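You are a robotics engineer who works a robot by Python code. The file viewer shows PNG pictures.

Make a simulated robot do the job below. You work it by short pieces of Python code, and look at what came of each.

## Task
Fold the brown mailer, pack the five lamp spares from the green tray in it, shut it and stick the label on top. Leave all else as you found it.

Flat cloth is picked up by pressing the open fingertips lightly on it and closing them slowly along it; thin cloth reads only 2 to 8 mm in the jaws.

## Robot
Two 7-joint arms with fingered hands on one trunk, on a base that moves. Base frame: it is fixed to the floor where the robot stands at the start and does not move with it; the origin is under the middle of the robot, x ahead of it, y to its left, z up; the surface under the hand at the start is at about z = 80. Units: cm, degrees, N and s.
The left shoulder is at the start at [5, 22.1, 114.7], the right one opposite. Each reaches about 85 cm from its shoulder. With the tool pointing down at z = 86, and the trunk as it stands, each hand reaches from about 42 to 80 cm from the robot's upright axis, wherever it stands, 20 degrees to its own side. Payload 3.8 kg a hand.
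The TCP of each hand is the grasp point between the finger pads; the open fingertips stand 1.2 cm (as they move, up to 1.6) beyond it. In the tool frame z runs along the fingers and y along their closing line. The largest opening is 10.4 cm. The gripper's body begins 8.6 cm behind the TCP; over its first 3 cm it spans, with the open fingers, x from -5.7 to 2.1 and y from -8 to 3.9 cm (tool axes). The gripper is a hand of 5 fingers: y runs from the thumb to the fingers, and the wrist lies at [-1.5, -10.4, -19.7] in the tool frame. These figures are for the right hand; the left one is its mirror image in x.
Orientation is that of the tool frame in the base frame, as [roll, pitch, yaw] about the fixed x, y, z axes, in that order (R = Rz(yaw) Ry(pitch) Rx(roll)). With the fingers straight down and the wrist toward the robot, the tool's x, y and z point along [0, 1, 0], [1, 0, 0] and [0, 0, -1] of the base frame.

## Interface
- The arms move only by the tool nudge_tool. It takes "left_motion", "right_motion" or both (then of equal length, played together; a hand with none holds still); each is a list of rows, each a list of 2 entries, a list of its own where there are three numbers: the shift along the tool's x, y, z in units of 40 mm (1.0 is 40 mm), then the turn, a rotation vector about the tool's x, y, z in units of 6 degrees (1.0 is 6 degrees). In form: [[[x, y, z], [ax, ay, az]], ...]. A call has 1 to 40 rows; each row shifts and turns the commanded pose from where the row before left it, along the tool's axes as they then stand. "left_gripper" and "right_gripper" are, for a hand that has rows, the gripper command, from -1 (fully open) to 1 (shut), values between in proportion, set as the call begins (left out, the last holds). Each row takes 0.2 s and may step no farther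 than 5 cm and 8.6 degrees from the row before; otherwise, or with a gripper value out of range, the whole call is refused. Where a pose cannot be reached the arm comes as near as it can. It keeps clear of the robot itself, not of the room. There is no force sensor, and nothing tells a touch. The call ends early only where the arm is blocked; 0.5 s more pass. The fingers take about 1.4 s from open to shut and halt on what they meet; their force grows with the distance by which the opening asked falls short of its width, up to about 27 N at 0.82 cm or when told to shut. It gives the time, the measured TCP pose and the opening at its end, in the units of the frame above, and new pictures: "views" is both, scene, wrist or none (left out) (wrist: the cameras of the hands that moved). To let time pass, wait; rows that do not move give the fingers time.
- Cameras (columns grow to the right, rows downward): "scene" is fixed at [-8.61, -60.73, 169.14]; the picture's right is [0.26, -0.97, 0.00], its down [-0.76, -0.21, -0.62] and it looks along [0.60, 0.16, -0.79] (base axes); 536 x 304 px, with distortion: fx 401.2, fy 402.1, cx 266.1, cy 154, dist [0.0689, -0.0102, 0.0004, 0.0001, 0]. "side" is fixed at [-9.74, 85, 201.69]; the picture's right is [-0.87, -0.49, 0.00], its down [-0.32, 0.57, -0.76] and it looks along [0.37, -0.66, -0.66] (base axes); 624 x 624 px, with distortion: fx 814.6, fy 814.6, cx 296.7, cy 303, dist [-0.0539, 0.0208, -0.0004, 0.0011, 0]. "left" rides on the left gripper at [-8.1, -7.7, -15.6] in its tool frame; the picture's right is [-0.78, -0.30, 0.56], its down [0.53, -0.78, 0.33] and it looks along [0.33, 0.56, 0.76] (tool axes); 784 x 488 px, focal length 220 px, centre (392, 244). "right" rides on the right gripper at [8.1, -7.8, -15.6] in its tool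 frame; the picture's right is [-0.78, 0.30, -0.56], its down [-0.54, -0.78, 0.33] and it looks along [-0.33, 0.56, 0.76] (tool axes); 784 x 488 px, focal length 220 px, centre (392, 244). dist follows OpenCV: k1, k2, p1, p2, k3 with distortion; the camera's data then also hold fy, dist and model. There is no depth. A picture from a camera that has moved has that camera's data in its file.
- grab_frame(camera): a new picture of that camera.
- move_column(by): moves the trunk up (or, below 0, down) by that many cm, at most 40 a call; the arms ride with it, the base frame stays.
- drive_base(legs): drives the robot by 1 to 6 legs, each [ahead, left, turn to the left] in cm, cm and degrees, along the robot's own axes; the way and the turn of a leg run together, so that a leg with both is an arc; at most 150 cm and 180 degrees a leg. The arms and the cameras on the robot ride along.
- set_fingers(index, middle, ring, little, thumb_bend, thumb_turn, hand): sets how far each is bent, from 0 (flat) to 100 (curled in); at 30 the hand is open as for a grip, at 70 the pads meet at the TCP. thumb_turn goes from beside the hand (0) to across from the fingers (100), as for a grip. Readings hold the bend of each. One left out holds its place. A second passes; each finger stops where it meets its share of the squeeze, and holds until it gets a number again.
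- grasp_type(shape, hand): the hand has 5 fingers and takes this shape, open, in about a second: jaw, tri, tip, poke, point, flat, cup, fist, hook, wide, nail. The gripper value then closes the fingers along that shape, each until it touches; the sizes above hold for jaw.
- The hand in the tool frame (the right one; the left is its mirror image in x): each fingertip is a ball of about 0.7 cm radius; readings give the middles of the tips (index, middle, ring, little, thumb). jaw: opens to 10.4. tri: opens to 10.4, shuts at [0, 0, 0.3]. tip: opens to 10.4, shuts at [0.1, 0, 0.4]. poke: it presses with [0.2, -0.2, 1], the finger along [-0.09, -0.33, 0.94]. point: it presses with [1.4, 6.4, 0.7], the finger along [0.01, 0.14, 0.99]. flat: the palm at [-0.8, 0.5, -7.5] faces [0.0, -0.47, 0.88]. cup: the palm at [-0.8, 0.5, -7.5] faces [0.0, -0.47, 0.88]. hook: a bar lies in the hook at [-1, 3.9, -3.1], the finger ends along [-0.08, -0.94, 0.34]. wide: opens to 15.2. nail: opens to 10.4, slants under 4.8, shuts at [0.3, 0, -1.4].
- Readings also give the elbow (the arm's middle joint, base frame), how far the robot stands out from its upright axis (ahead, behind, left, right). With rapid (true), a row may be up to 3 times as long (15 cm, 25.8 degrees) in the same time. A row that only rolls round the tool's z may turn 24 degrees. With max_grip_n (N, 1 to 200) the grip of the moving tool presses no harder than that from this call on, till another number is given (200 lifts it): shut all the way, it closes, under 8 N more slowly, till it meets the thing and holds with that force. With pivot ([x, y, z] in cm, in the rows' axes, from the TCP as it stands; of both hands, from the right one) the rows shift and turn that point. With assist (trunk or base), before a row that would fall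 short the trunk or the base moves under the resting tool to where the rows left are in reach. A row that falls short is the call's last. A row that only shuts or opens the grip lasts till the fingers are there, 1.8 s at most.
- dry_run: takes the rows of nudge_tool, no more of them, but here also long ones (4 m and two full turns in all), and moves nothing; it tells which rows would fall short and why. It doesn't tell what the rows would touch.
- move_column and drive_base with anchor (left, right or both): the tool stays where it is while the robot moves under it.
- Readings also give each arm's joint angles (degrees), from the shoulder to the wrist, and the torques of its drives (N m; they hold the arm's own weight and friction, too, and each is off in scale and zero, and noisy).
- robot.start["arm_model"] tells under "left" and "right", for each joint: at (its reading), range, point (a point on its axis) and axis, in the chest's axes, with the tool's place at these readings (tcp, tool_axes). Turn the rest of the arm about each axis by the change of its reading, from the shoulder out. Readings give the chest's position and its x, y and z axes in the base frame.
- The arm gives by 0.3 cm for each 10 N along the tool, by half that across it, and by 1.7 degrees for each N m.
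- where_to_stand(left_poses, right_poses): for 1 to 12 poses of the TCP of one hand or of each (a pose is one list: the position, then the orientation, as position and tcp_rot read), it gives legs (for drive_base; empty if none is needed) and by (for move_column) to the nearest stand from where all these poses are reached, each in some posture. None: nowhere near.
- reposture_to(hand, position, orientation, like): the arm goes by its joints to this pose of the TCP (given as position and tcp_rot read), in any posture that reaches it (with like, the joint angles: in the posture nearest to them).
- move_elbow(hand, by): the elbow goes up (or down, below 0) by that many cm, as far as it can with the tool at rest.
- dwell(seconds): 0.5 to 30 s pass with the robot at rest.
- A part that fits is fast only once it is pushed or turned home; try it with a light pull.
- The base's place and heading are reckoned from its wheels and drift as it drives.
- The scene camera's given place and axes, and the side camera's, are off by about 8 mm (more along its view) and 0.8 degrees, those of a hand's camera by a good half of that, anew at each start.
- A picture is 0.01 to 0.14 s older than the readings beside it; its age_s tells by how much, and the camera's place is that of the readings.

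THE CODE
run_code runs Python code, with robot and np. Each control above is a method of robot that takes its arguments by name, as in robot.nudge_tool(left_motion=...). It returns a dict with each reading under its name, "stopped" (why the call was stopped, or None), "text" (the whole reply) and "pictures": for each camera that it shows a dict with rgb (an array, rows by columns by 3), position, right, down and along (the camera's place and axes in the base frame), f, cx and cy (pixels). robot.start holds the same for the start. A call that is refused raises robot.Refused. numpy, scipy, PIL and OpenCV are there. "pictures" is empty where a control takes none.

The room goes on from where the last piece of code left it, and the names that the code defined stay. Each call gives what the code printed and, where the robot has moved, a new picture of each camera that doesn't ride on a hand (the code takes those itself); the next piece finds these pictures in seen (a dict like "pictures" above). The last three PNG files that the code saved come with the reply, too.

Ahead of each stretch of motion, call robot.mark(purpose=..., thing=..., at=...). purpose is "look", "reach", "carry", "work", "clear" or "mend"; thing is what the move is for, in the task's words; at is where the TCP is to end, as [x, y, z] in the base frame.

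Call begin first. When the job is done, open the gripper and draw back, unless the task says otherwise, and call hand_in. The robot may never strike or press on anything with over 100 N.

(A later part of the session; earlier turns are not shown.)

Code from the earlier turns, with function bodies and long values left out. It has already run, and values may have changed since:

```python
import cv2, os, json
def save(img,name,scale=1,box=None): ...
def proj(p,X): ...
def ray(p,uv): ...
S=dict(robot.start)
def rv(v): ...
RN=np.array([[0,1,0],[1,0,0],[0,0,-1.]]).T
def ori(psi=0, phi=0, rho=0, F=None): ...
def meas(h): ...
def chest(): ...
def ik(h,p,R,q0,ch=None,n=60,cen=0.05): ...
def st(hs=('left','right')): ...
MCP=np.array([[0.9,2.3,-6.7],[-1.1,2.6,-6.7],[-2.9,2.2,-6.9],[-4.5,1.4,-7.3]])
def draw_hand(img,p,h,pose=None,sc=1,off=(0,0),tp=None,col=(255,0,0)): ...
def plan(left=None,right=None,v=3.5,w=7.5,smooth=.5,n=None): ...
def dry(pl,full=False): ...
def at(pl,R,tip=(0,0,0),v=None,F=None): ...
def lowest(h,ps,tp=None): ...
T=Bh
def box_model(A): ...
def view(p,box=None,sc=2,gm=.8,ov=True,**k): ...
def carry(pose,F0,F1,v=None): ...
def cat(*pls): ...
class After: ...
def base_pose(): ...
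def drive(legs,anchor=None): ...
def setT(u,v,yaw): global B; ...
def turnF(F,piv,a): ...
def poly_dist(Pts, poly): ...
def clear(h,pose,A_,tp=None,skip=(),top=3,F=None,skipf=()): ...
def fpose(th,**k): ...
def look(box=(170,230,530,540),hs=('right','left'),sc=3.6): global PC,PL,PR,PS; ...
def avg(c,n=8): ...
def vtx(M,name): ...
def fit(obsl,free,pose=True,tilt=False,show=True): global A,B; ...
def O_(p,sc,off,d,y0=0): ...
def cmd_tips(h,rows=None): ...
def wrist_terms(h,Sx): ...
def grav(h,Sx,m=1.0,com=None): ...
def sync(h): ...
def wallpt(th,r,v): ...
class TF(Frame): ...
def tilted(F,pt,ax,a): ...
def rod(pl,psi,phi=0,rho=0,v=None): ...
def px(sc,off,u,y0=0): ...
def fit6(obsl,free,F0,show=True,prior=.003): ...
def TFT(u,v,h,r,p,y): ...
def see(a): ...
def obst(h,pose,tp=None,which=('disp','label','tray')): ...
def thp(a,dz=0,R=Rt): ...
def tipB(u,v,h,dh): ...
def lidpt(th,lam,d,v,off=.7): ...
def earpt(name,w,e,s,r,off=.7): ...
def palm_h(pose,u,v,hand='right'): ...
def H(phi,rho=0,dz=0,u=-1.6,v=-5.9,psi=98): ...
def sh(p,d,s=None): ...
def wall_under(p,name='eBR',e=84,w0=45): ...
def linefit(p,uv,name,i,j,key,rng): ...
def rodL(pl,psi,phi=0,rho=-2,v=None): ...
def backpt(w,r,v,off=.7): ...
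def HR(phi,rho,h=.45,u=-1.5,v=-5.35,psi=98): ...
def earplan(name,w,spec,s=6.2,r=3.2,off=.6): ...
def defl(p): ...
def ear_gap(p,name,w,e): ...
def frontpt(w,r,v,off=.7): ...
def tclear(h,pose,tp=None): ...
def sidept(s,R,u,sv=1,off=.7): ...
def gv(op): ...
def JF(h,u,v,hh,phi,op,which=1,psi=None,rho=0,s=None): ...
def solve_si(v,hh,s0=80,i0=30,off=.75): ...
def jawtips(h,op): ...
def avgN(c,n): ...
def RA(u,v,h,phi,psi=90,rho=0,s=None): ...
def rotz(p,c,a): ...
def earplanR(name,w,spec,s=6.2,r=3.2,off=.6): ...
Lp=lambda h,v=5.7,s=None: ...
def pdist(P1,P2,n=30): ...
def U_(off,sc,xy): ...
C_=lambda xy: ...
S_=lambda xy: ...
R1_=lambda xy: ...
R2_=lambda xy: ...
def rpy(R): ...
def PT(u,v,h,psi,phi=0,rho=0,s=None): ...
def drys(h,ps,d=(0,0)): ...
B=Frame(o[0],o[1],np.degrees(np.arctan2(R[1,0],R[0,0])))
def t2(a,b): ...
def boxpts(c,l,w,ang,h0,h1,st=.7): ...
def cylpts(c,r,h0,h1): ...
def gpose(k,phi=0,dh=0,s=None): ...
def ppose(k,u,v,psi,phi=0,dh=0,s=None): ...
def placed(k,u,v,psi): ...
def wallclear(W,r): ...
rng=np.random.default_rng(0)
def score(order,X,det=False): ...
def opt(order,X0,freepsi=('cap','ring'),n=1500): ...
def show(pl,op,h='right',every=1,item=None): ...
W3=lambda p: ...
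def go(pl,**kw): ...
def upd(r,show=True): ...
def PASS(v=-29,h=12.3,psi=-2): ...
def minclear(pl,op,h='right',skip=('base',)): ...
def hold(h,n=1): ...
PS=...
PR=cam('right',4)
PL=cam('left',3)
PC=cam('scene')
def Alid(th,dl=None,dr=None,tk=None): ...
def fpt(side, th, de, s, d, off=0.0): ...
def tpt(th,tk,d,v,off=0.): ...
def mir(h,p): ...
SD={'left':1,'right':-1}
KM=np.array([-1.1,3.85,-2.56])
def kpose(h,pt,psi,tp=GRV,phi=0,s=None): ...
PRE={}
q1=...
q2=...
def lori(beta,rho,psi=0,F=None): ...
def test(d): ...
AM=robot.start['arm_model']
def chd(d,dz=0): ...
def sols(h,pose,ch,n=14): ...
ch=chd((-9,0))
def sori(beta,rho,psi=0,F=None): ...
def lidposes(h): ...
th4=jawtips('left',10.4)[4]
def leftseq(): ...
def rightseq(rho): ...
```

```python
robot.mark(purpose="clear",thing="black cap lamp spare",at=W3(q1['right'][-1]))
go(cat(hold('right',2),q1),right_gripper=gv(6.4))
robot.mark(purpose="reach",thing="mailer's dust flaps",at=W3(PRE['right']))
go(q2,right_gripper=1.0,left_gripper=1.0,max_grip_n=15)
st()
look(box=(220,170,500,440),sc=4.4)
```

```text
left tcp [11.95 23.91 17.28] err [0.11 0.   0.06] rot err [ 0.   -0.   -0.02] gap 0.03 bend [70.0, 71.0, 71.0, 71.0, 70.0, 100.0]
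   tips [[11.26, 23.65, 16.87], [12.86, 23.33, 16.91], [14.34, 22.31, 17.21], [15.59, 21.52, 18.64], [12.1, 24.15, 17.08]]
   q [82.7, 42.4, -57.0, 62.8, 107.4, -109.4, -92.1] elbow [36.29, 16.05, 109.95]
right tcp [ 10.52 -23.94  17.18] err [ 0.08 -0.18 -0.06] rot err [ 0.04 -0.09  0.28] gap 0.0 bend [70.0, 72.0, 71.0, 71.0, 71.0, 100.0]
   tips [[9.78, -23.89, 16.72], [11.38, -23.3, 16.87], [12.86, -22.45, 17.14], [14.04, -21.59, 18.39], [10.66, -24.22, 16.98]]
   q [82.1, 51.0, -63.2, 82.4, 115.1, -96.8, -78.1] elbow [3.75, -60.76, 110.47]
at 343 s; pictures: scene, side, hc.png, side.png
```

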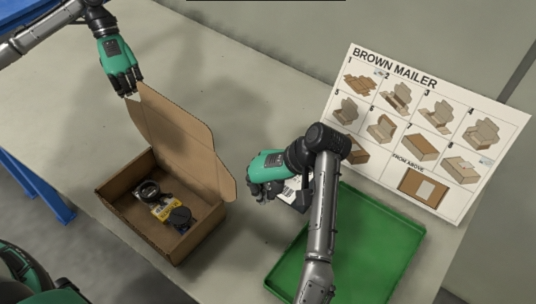

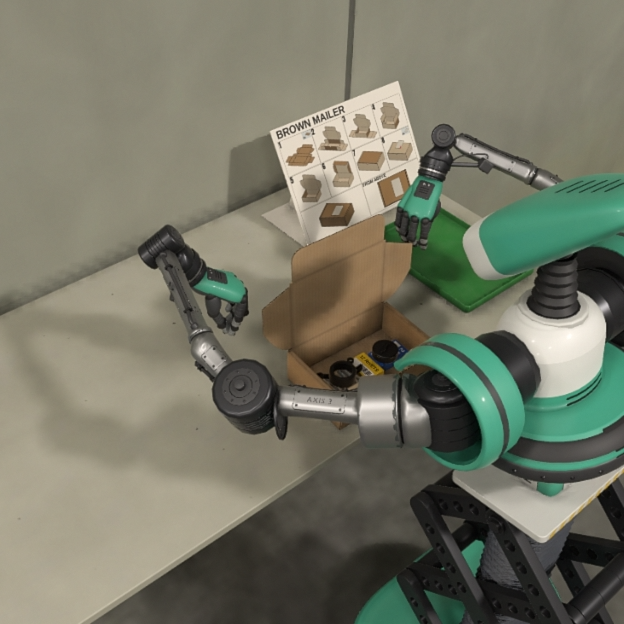

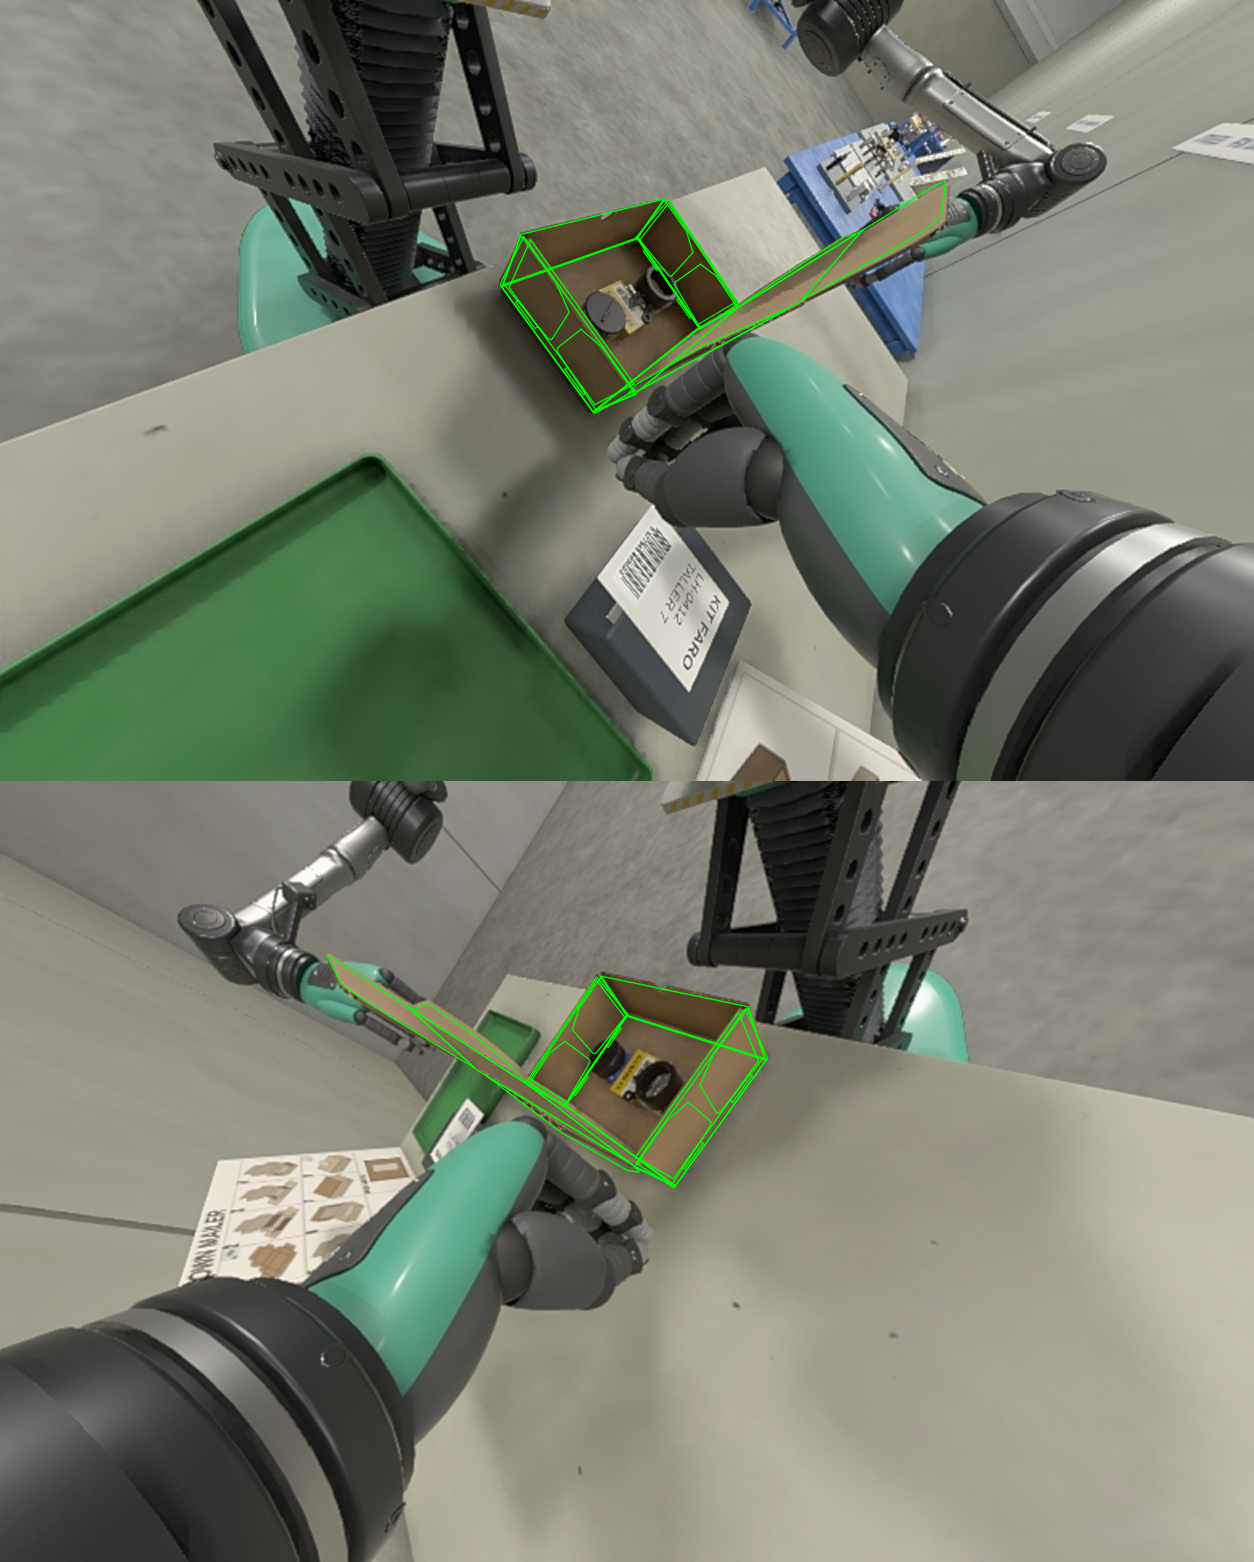

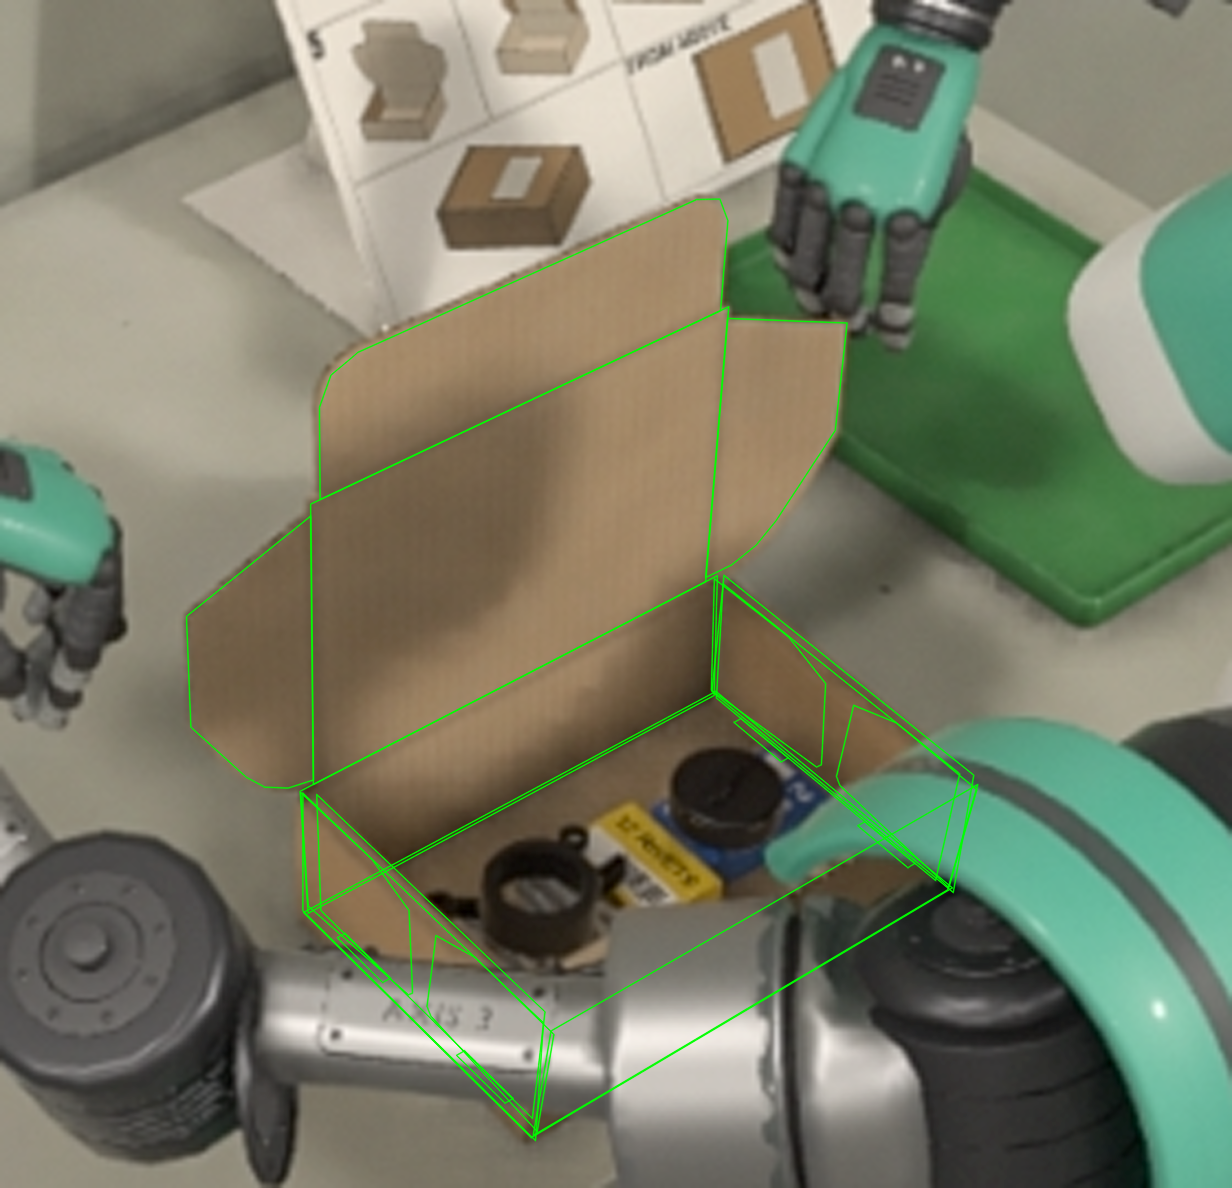

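```python
PR8=PR;PL8=PL
def vh(p,box,sc,hs,gm=.6,ov=True):
    im=view(p,box,sc=sc,gm=gm,ov=ov).copy()
    for h in hs: draw_hand(im,p,h,sc=sc,off=box[:2])
    return im
a=view(PR,(370,170,520,320),sc=5,gm=.55,ov=False);b=vh(PR,(370,170,520,320),5,['right'],.55)
c=view(PL,(280,150,430,300),sc=5,gm=.55,ov=False);d=vh(PL,(280,150,430,300),5,['left'],.55)
save(np.vstack([np.hstack([a,b]),np.hstack([c,d])]),'z.png')
a=view(PS,(195,265,285,345),sc=8,gm=.55,ov=False);b=vh(PS,(195,265,285,345),8,['left'],.55)
c=view(PS,(365,190,455,270),sc=8,gm=.55,ov=False);d=vh(PS,(365,190,455,270),8,['right'],.55)
save(np.vstack([np.hstack([a,b]),np.hstack([c,d])]),'z2.png')
a=view(PC,(205,140,295,220),sc=8,gm=.55,ov=False);b=vh(PC,(205,140,295,220),8,['right'],.55)
c=view(PC,(85,45,175,125),sc=8,gm=.55,ov=False);d=vh(PC,(85,45,175,125),8,['left'],.55)
save(np.vstack([np.hstack([a,b]),np.hstack([c,d])]),'z3.png')
```

```text
at 343 s; pictures: z.png, z2.png, z3.png
```

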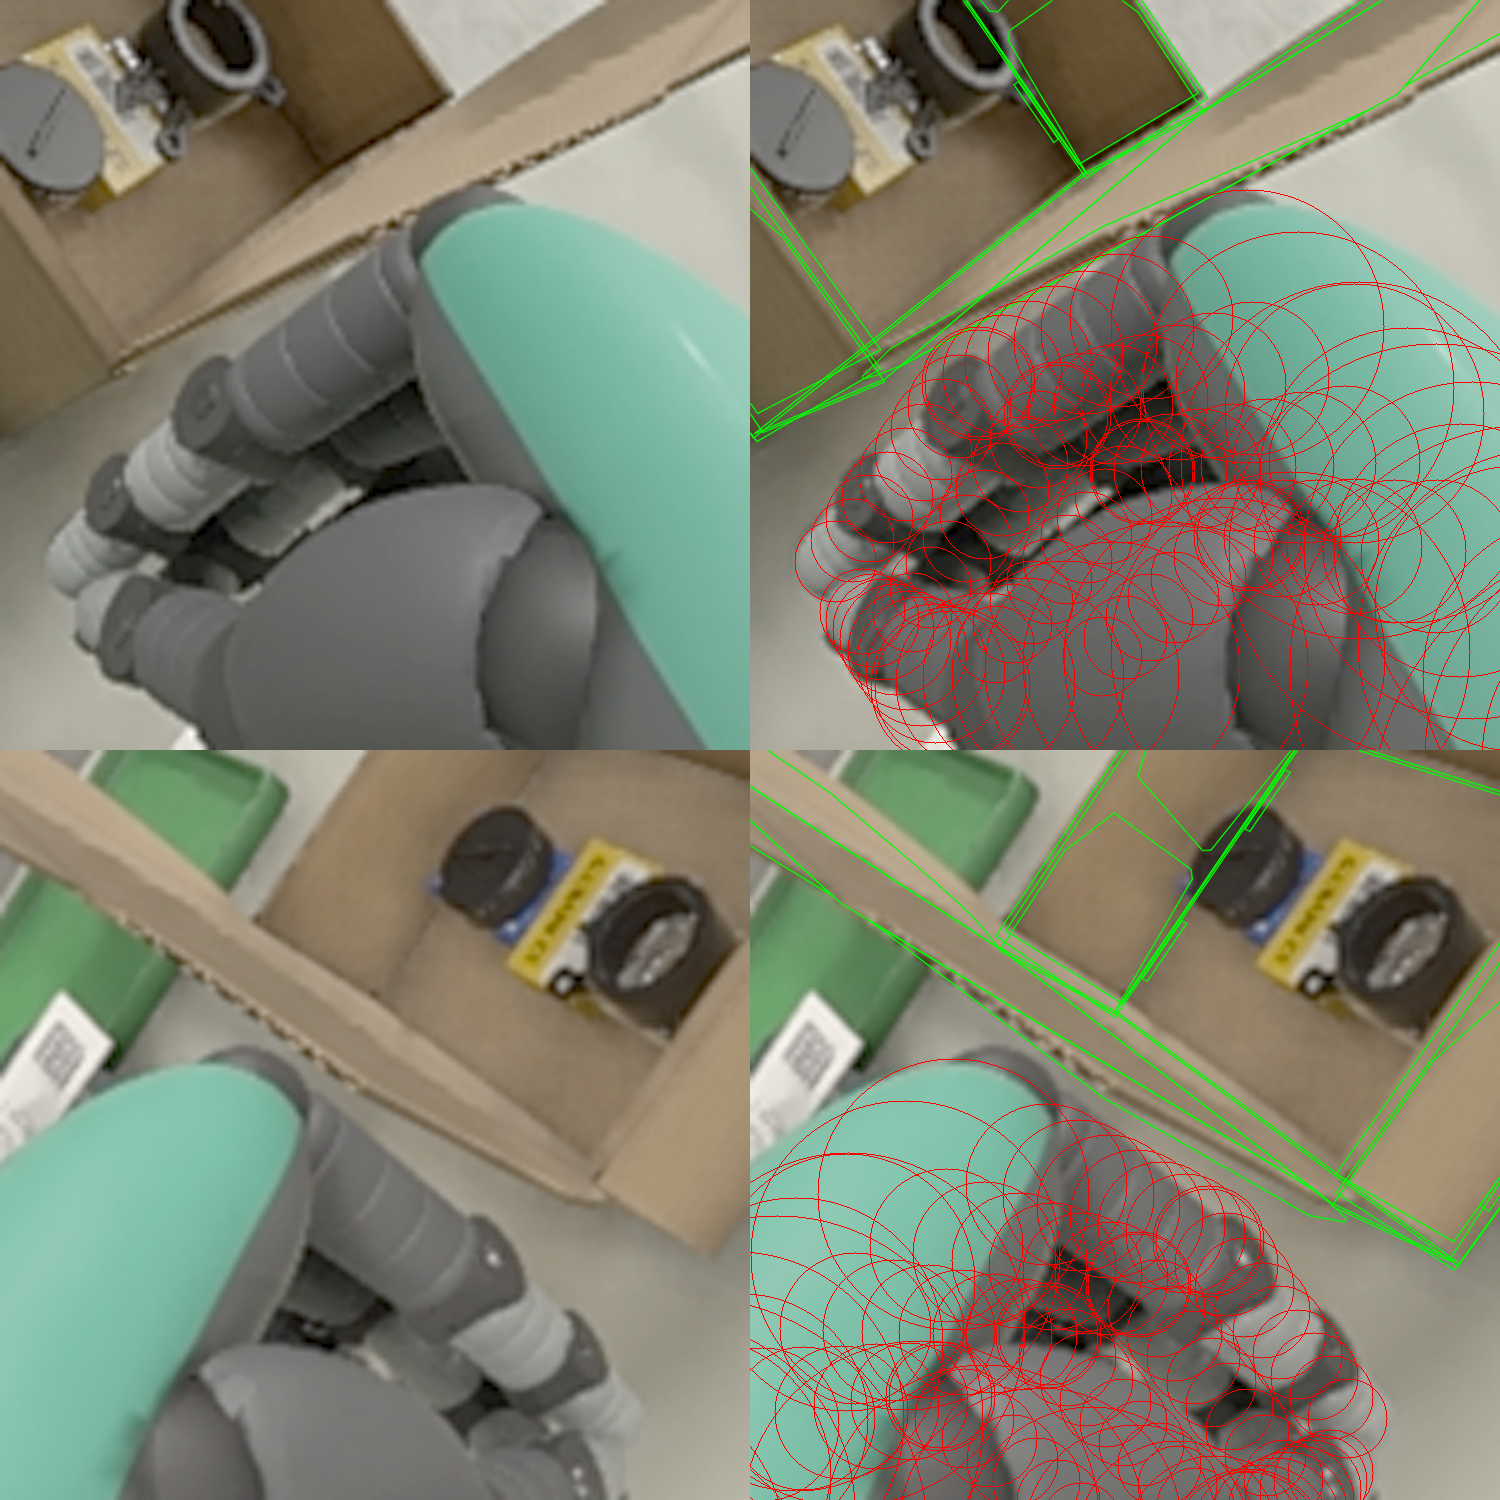

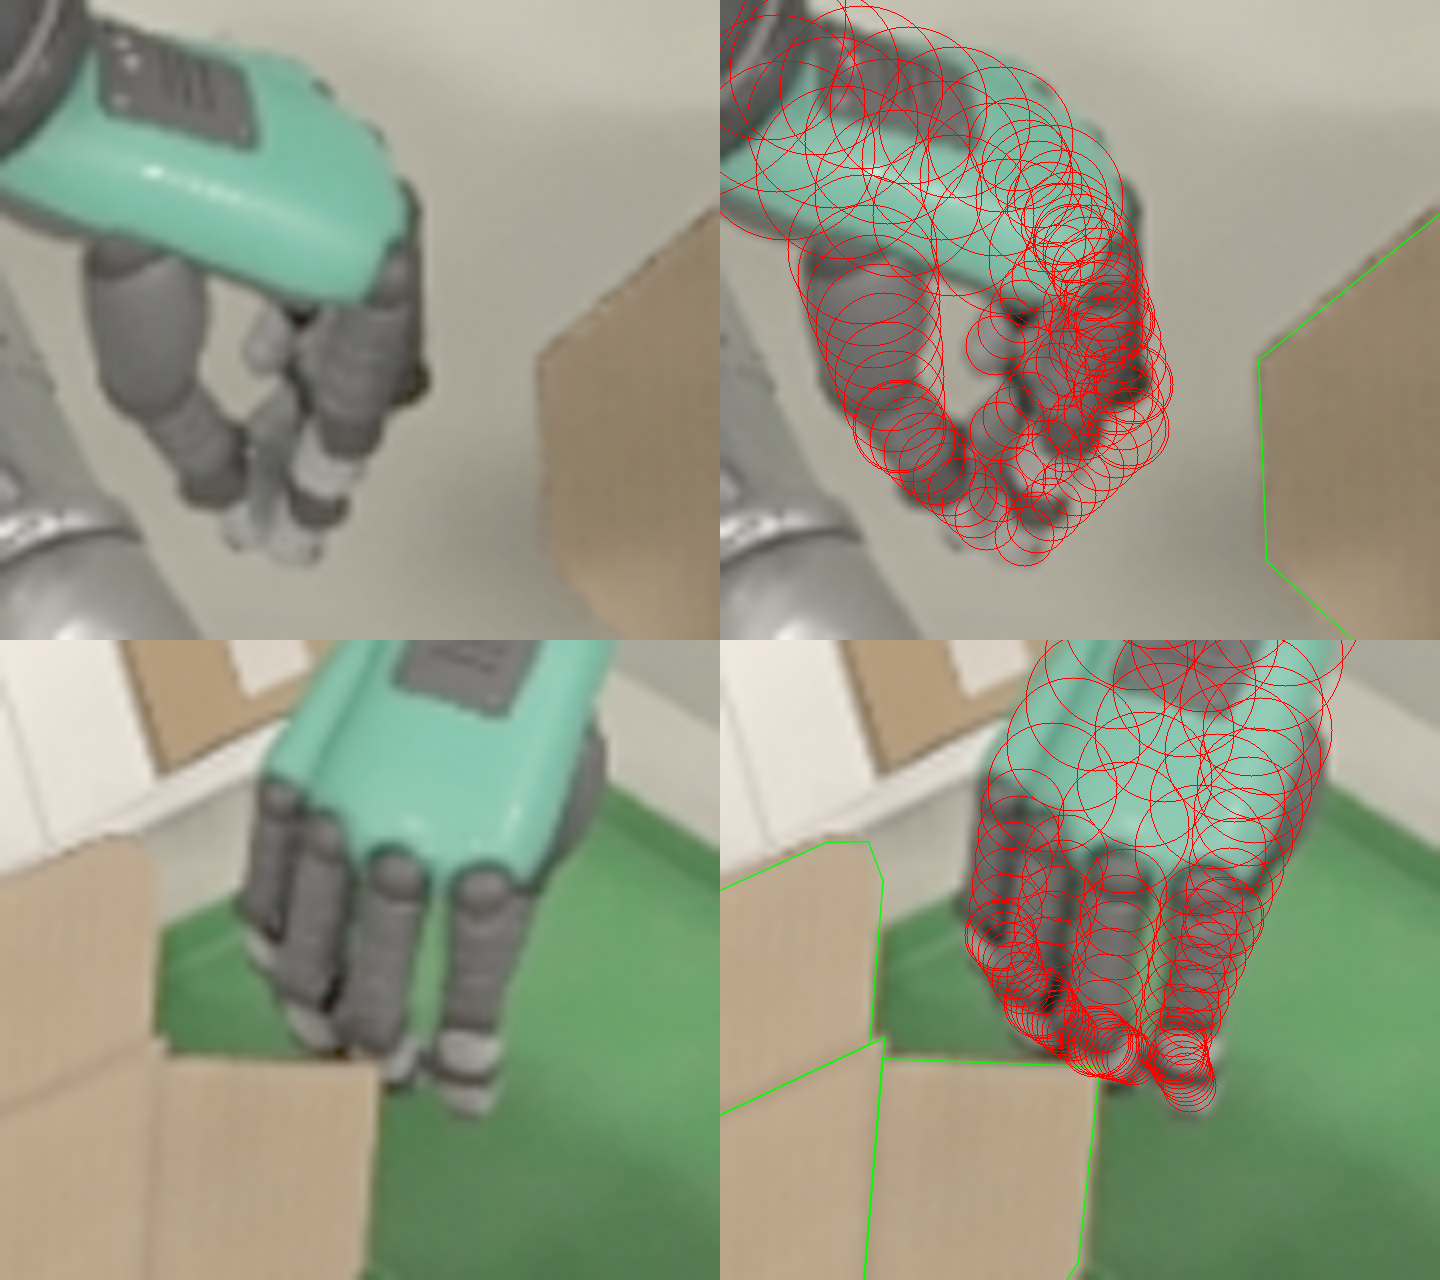

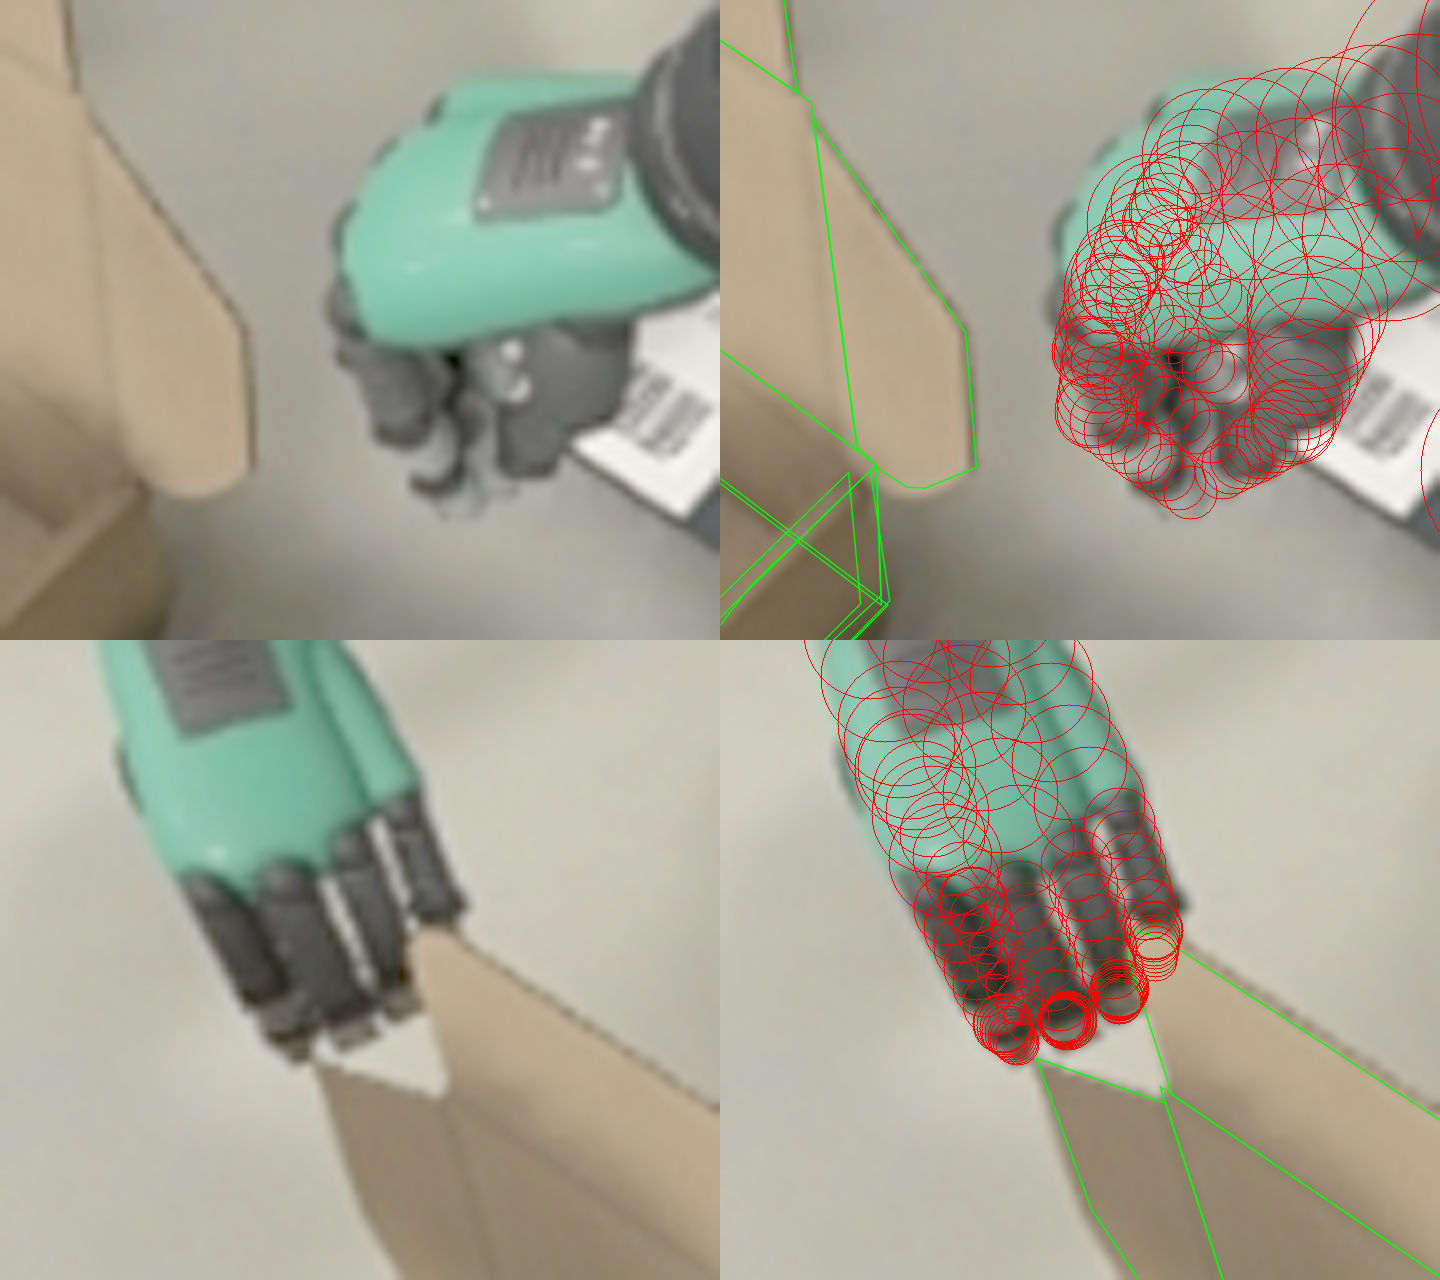

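```python
PIP=np.array([[0.75,2.75,-2.95],[-1.1,3.35,-2.9],[-2.85,3.0,-3.3],[-4.45,2.3,-4.4]])
def vk(p,box,sc,h,gm=.55):
    im=view(p,box,sc=sc,gm=gm,ov=False).copy();pp,R=meas(h)
    C=np.array([mir(h,x) for x in np.vstack([PIP,MCP+[0,.4,0]])]+list(S[h+'_fingertips']));W=C@R.T+pp;u=proj(p,W);zz=(W-p['position'])@p['along']
    for a,c in zip(u,zz): cv2.circle(im,(int((a[0]-box[0]+.5)*sc),int((a[1]-box[1]+.5)*sc)),int(p['f']*.76/c*sc),(255,0,0),1)
    return im
r1=np.hstack([vk(PS,(200,280,265,345),10,'left'),vk(PS,(380,195,445,260),10,'right')])
r2=np.hstack([vk(PC,(90,50,155,115),10,'left'),vk(PC,(230,150,295,215),10,'right')])
r3=np.hstack([vk(PL,(300,180,430,310),5,'left'),vk(PR,(370,180,500,310),5,'right')])
save(np.vstack([r1,r2,r3]),'z.png')
```

```text
at 343 s; pictures: z.png
```

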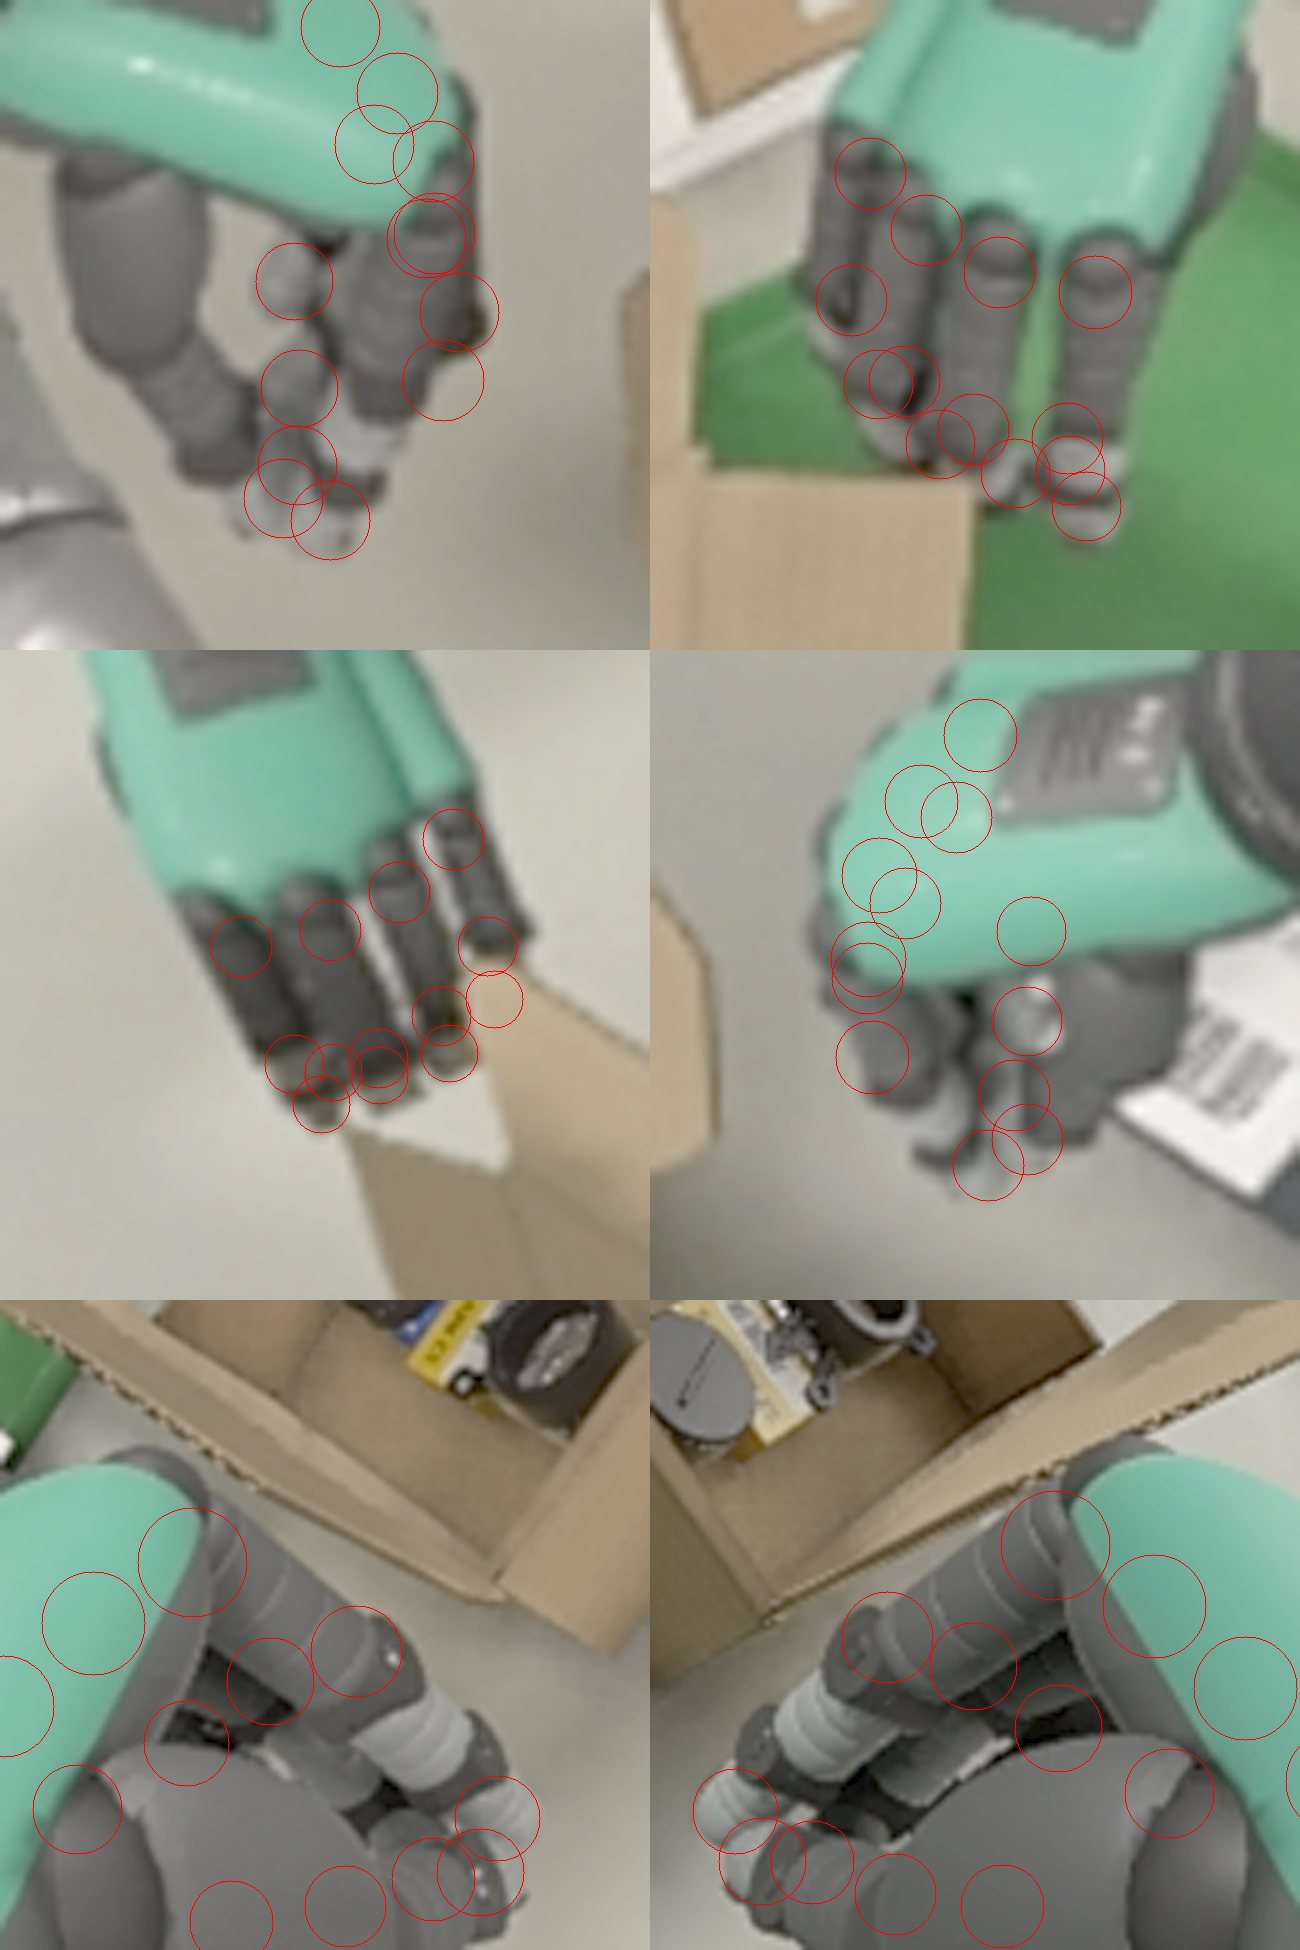

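```python
def rayT(p,uv,h):
    C,v=ray(p,uv);pp,R=meas(h);return mir(h,(C-pp)@R),mir(h,v[0]@R)
for nm,xy in[('PIP disc',(205,403)),('DIP disc',(115,495)),('tip',(85,555)),('PIP dorsal',(205,357)),('prox dorsal mid',(300,290)),('MCP cap',(470,190))]:
    C,v=rayT(PR,U_((370,170),5,xy),'right');print(nm,[(C+v*(x-C[0])/v[0]).round(2).tolist() for x in(0.7,1.1,1.5)])
def triT(obs):
    M_=np.zeros((3,3));b=np.zeros(3)
    for C,v in obs:
        M=np.eye(3)-np.outer(v,v);M_+=M;b+=M@C
    X=np.linalg.solve(M_,b);return X.round(2),[round(float(np.linalg.norm(np.cross(X-C,v))),2) for C,v in obs]
SL=lambda x,y:rayT(PS,U_((200,280),10,(x,y)),'left');SR=lambda x,y:rayT(PS,U_((380,195),10,(x-650,y)),'right')
CL=lambda x,y:rayT(PC,U_((90,50),10,(x,y-650)),'left');CR=lambda x,y:rayT(PC,U_((230,150),10,(x-650+28,y-650-8)),'right')
print('index tip',triT([SL(322,525),SR(1087,517),CL(322,1115),CR(962,1172)]))
print('index PIP',triT([SL(383,385),SR(1072,405),CL(283,1035),CR(895,1078)]))
print('middle PIP',triT([SL(455,318),SR(962,435),CL(372,1050),CR(858,985)]))
print('ring PIP',triT([SR(885,385),CL(432,1035)]),'little',triT([SR(830,290),CL(497,925)]))
print('middle MCP',triT([SL(438,115),SR(1000,242),CL(310,905),CR(850,830)]))
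print('index MCP',triT([SL(420,215),SR(1100,265),CL(205,915),CR(850,935)]))
```

```text
PIP disc [[0.7, 2.83, -2.01], [1.1, 2.3, -2.7], [1.5, 1.78, -3.39]]
DIP disc [[0.7, 1.6, 0.1], [1.1, 1.14, -0.7], [1.5, 0.67, -1.49]]
tip [[0.7, 0.47, 0.46], [1.1, 0.06, -0.36], [1.5, -0.35, -1.17]]
PIP dorsal [[0.7, 4.05, -1.54], [1.1, 3.46, -2.25], [1.5, 2.87, -2.97]]
prox dorsal mid [[0.7, 4.41, -3.91], [1.1, 3.8, -4.51], [1.5, 3.19, -5.1]]
MCP cap [[0.7, 4.48, -7.38], [1.1, 3.87, -7.8], [1.5, 3.26, -8.21]]
index tip (array([0.56, 0.4 , 0.67]), [0.16, 0.14, 0.14, 0.08])
index PIP (array([ 0.65,  1.67, -2.95]), [0.03, 0.23, 0.11, 0.13])
middle PIP (array([-1.22,  3.15, -2.77]), [0.14, 0.25, 0.27, 0.16])
ring PIP (array([-2.39,  5.62, -5.06]), [0.0, 0.0]) little (array([-4.85,  2.33, -4.72]), [0.18, 0.18])
middle MCP (array([-1.13,  3.17, -7.77]), [0.05, 0.17, 0.27, 0.39])
index MCP (array([ 1.06,  2.51, -7.53]), [0.18, 0.27, 0.35, 0.34])
at 343 s; pictures: none, as the robot has not moved
```

```python
KM=np.array([-1.15,3.3,-2.95]);KI=np.array([0.7,1.9,-3.15])
def sweep(h,de,th=-1.5,out=0.,s=None,ss=12.2,d=5.25):
    psi=float(np.clip(118-de,66,115));phi=12*float(np.clip((de-10)/70,0,1))
    return kpose(h,fpt(SD[h],th,de,ss,d,.75)+[0,SD[h]*out,0],psi,KM,phi,s)
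D0={'left':3,'right':10}
s1=plan(**{h:[sweep(h,D0[h],out=.6,s=1.5)]+[sweep(h,de,s=.8) for de in(20,30,40,50)] for h in SD},w=7.5,smooth=.4)
for h in SD: print(h,[B.l(p[0]+p[1]@mir(h,KM)).round(1).tolist() for p in s1[h]])
with After(s1):
    s2=plan(**{h:[sweep(h,de,s=.9) for de in(60,70,80,90,98)] for h in SD},smooth=.4)
    with After(s2):
        s3=plan(**{h:[sweep(h,98,th,s=1.5) for th in(10,20,30,40,50)] for h in SD},smooth=.5)
print(dry(cat(s1,s2,s3)))
robot.mark(purpose="work",thing="mailer's dust flaps",at=W3(s2['right'][-1]))
go(s1);st()
A=Alid(-1.5,50,50)
look(box=(220,170,500,440),sc=4.4)
```

```text
left [[11.3, 20.1, 20.1], [10.6, 18.9, 19.9], [9.9, 17.8, 19.8], [9.5, 17.5, 19.8], [9.0, 17.3, 19.8], [8.5, 17.1, 19.8], [8.1, 16.9, 19.8], [7.6, 16.8, 19.8], [7.2, 16.6, 19.8], [6.8, 16.4, 19.8], [6.4, 16.2, 19.8], [6.0, 15.9, 19.9], [5.9, 15.8, 19.9]]
right [[10.0, -20.0, 20.2], [9.7, -19.0, 20.0], [9.3, -17.9, 19.8], [8.9, -17.4, 19.8], [8.6, -17.2, 19.8], [8.2, -17.0, 19.8], [7.8, -16.8, 19.8], [7.4, -16.7, 19.8], [7.0, -16.5, 19.8], [6.6, -16.3, 19.8], [6.3, -16.1, 19.9], [6.0, -15.9, 19.9], [5.9, -15.8, 19.9]]
30 rows: every row is in reach
True
left tcp [ 3.87 18.3  16.67] err [0.14 0.19 0.13] rot err [ 0.17 -0.26 -0.02] gap 0.03 bend [70.0, 72.0, 72.0, 72.0, 70.0, 100.0]
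   tips [[3.28, 18.02, 16.39], [4.8, 18.73, 16.34], [6.5, 19.31, 16.66], [7.82, 19.95, 17.99], [3.96, 18.65, 16.4]]
   q [62.7, 75.1, -50.7, 114.2, 110.8, -62.5, -40.1] elbow [27.13, 29.73, 111.15]
right tcp [  3.65 -18.26  16.44] err [-0.08 -0.15 -0.1 ] rot err [-0.03  0.34 -0.02] gap 0.0 bend [70.0, 72.0, 72.0, 72.0, 72.0, 100.0]
   tips [[3.16, -17.73, 16.08], [4.52, -18.71, 16.11], [6.32, -19.31, 16.42], [7.55, -19.79, 17.64], [3.58, -18.59, 16.18]]
   q [72.2, 75.1, -62.2, 123.8, 101.8, -54.7, -22.4] elbow [-8.16, -63.11, 111.6]
at 348 s; pictures: scene, side, hc.png, side.png
```

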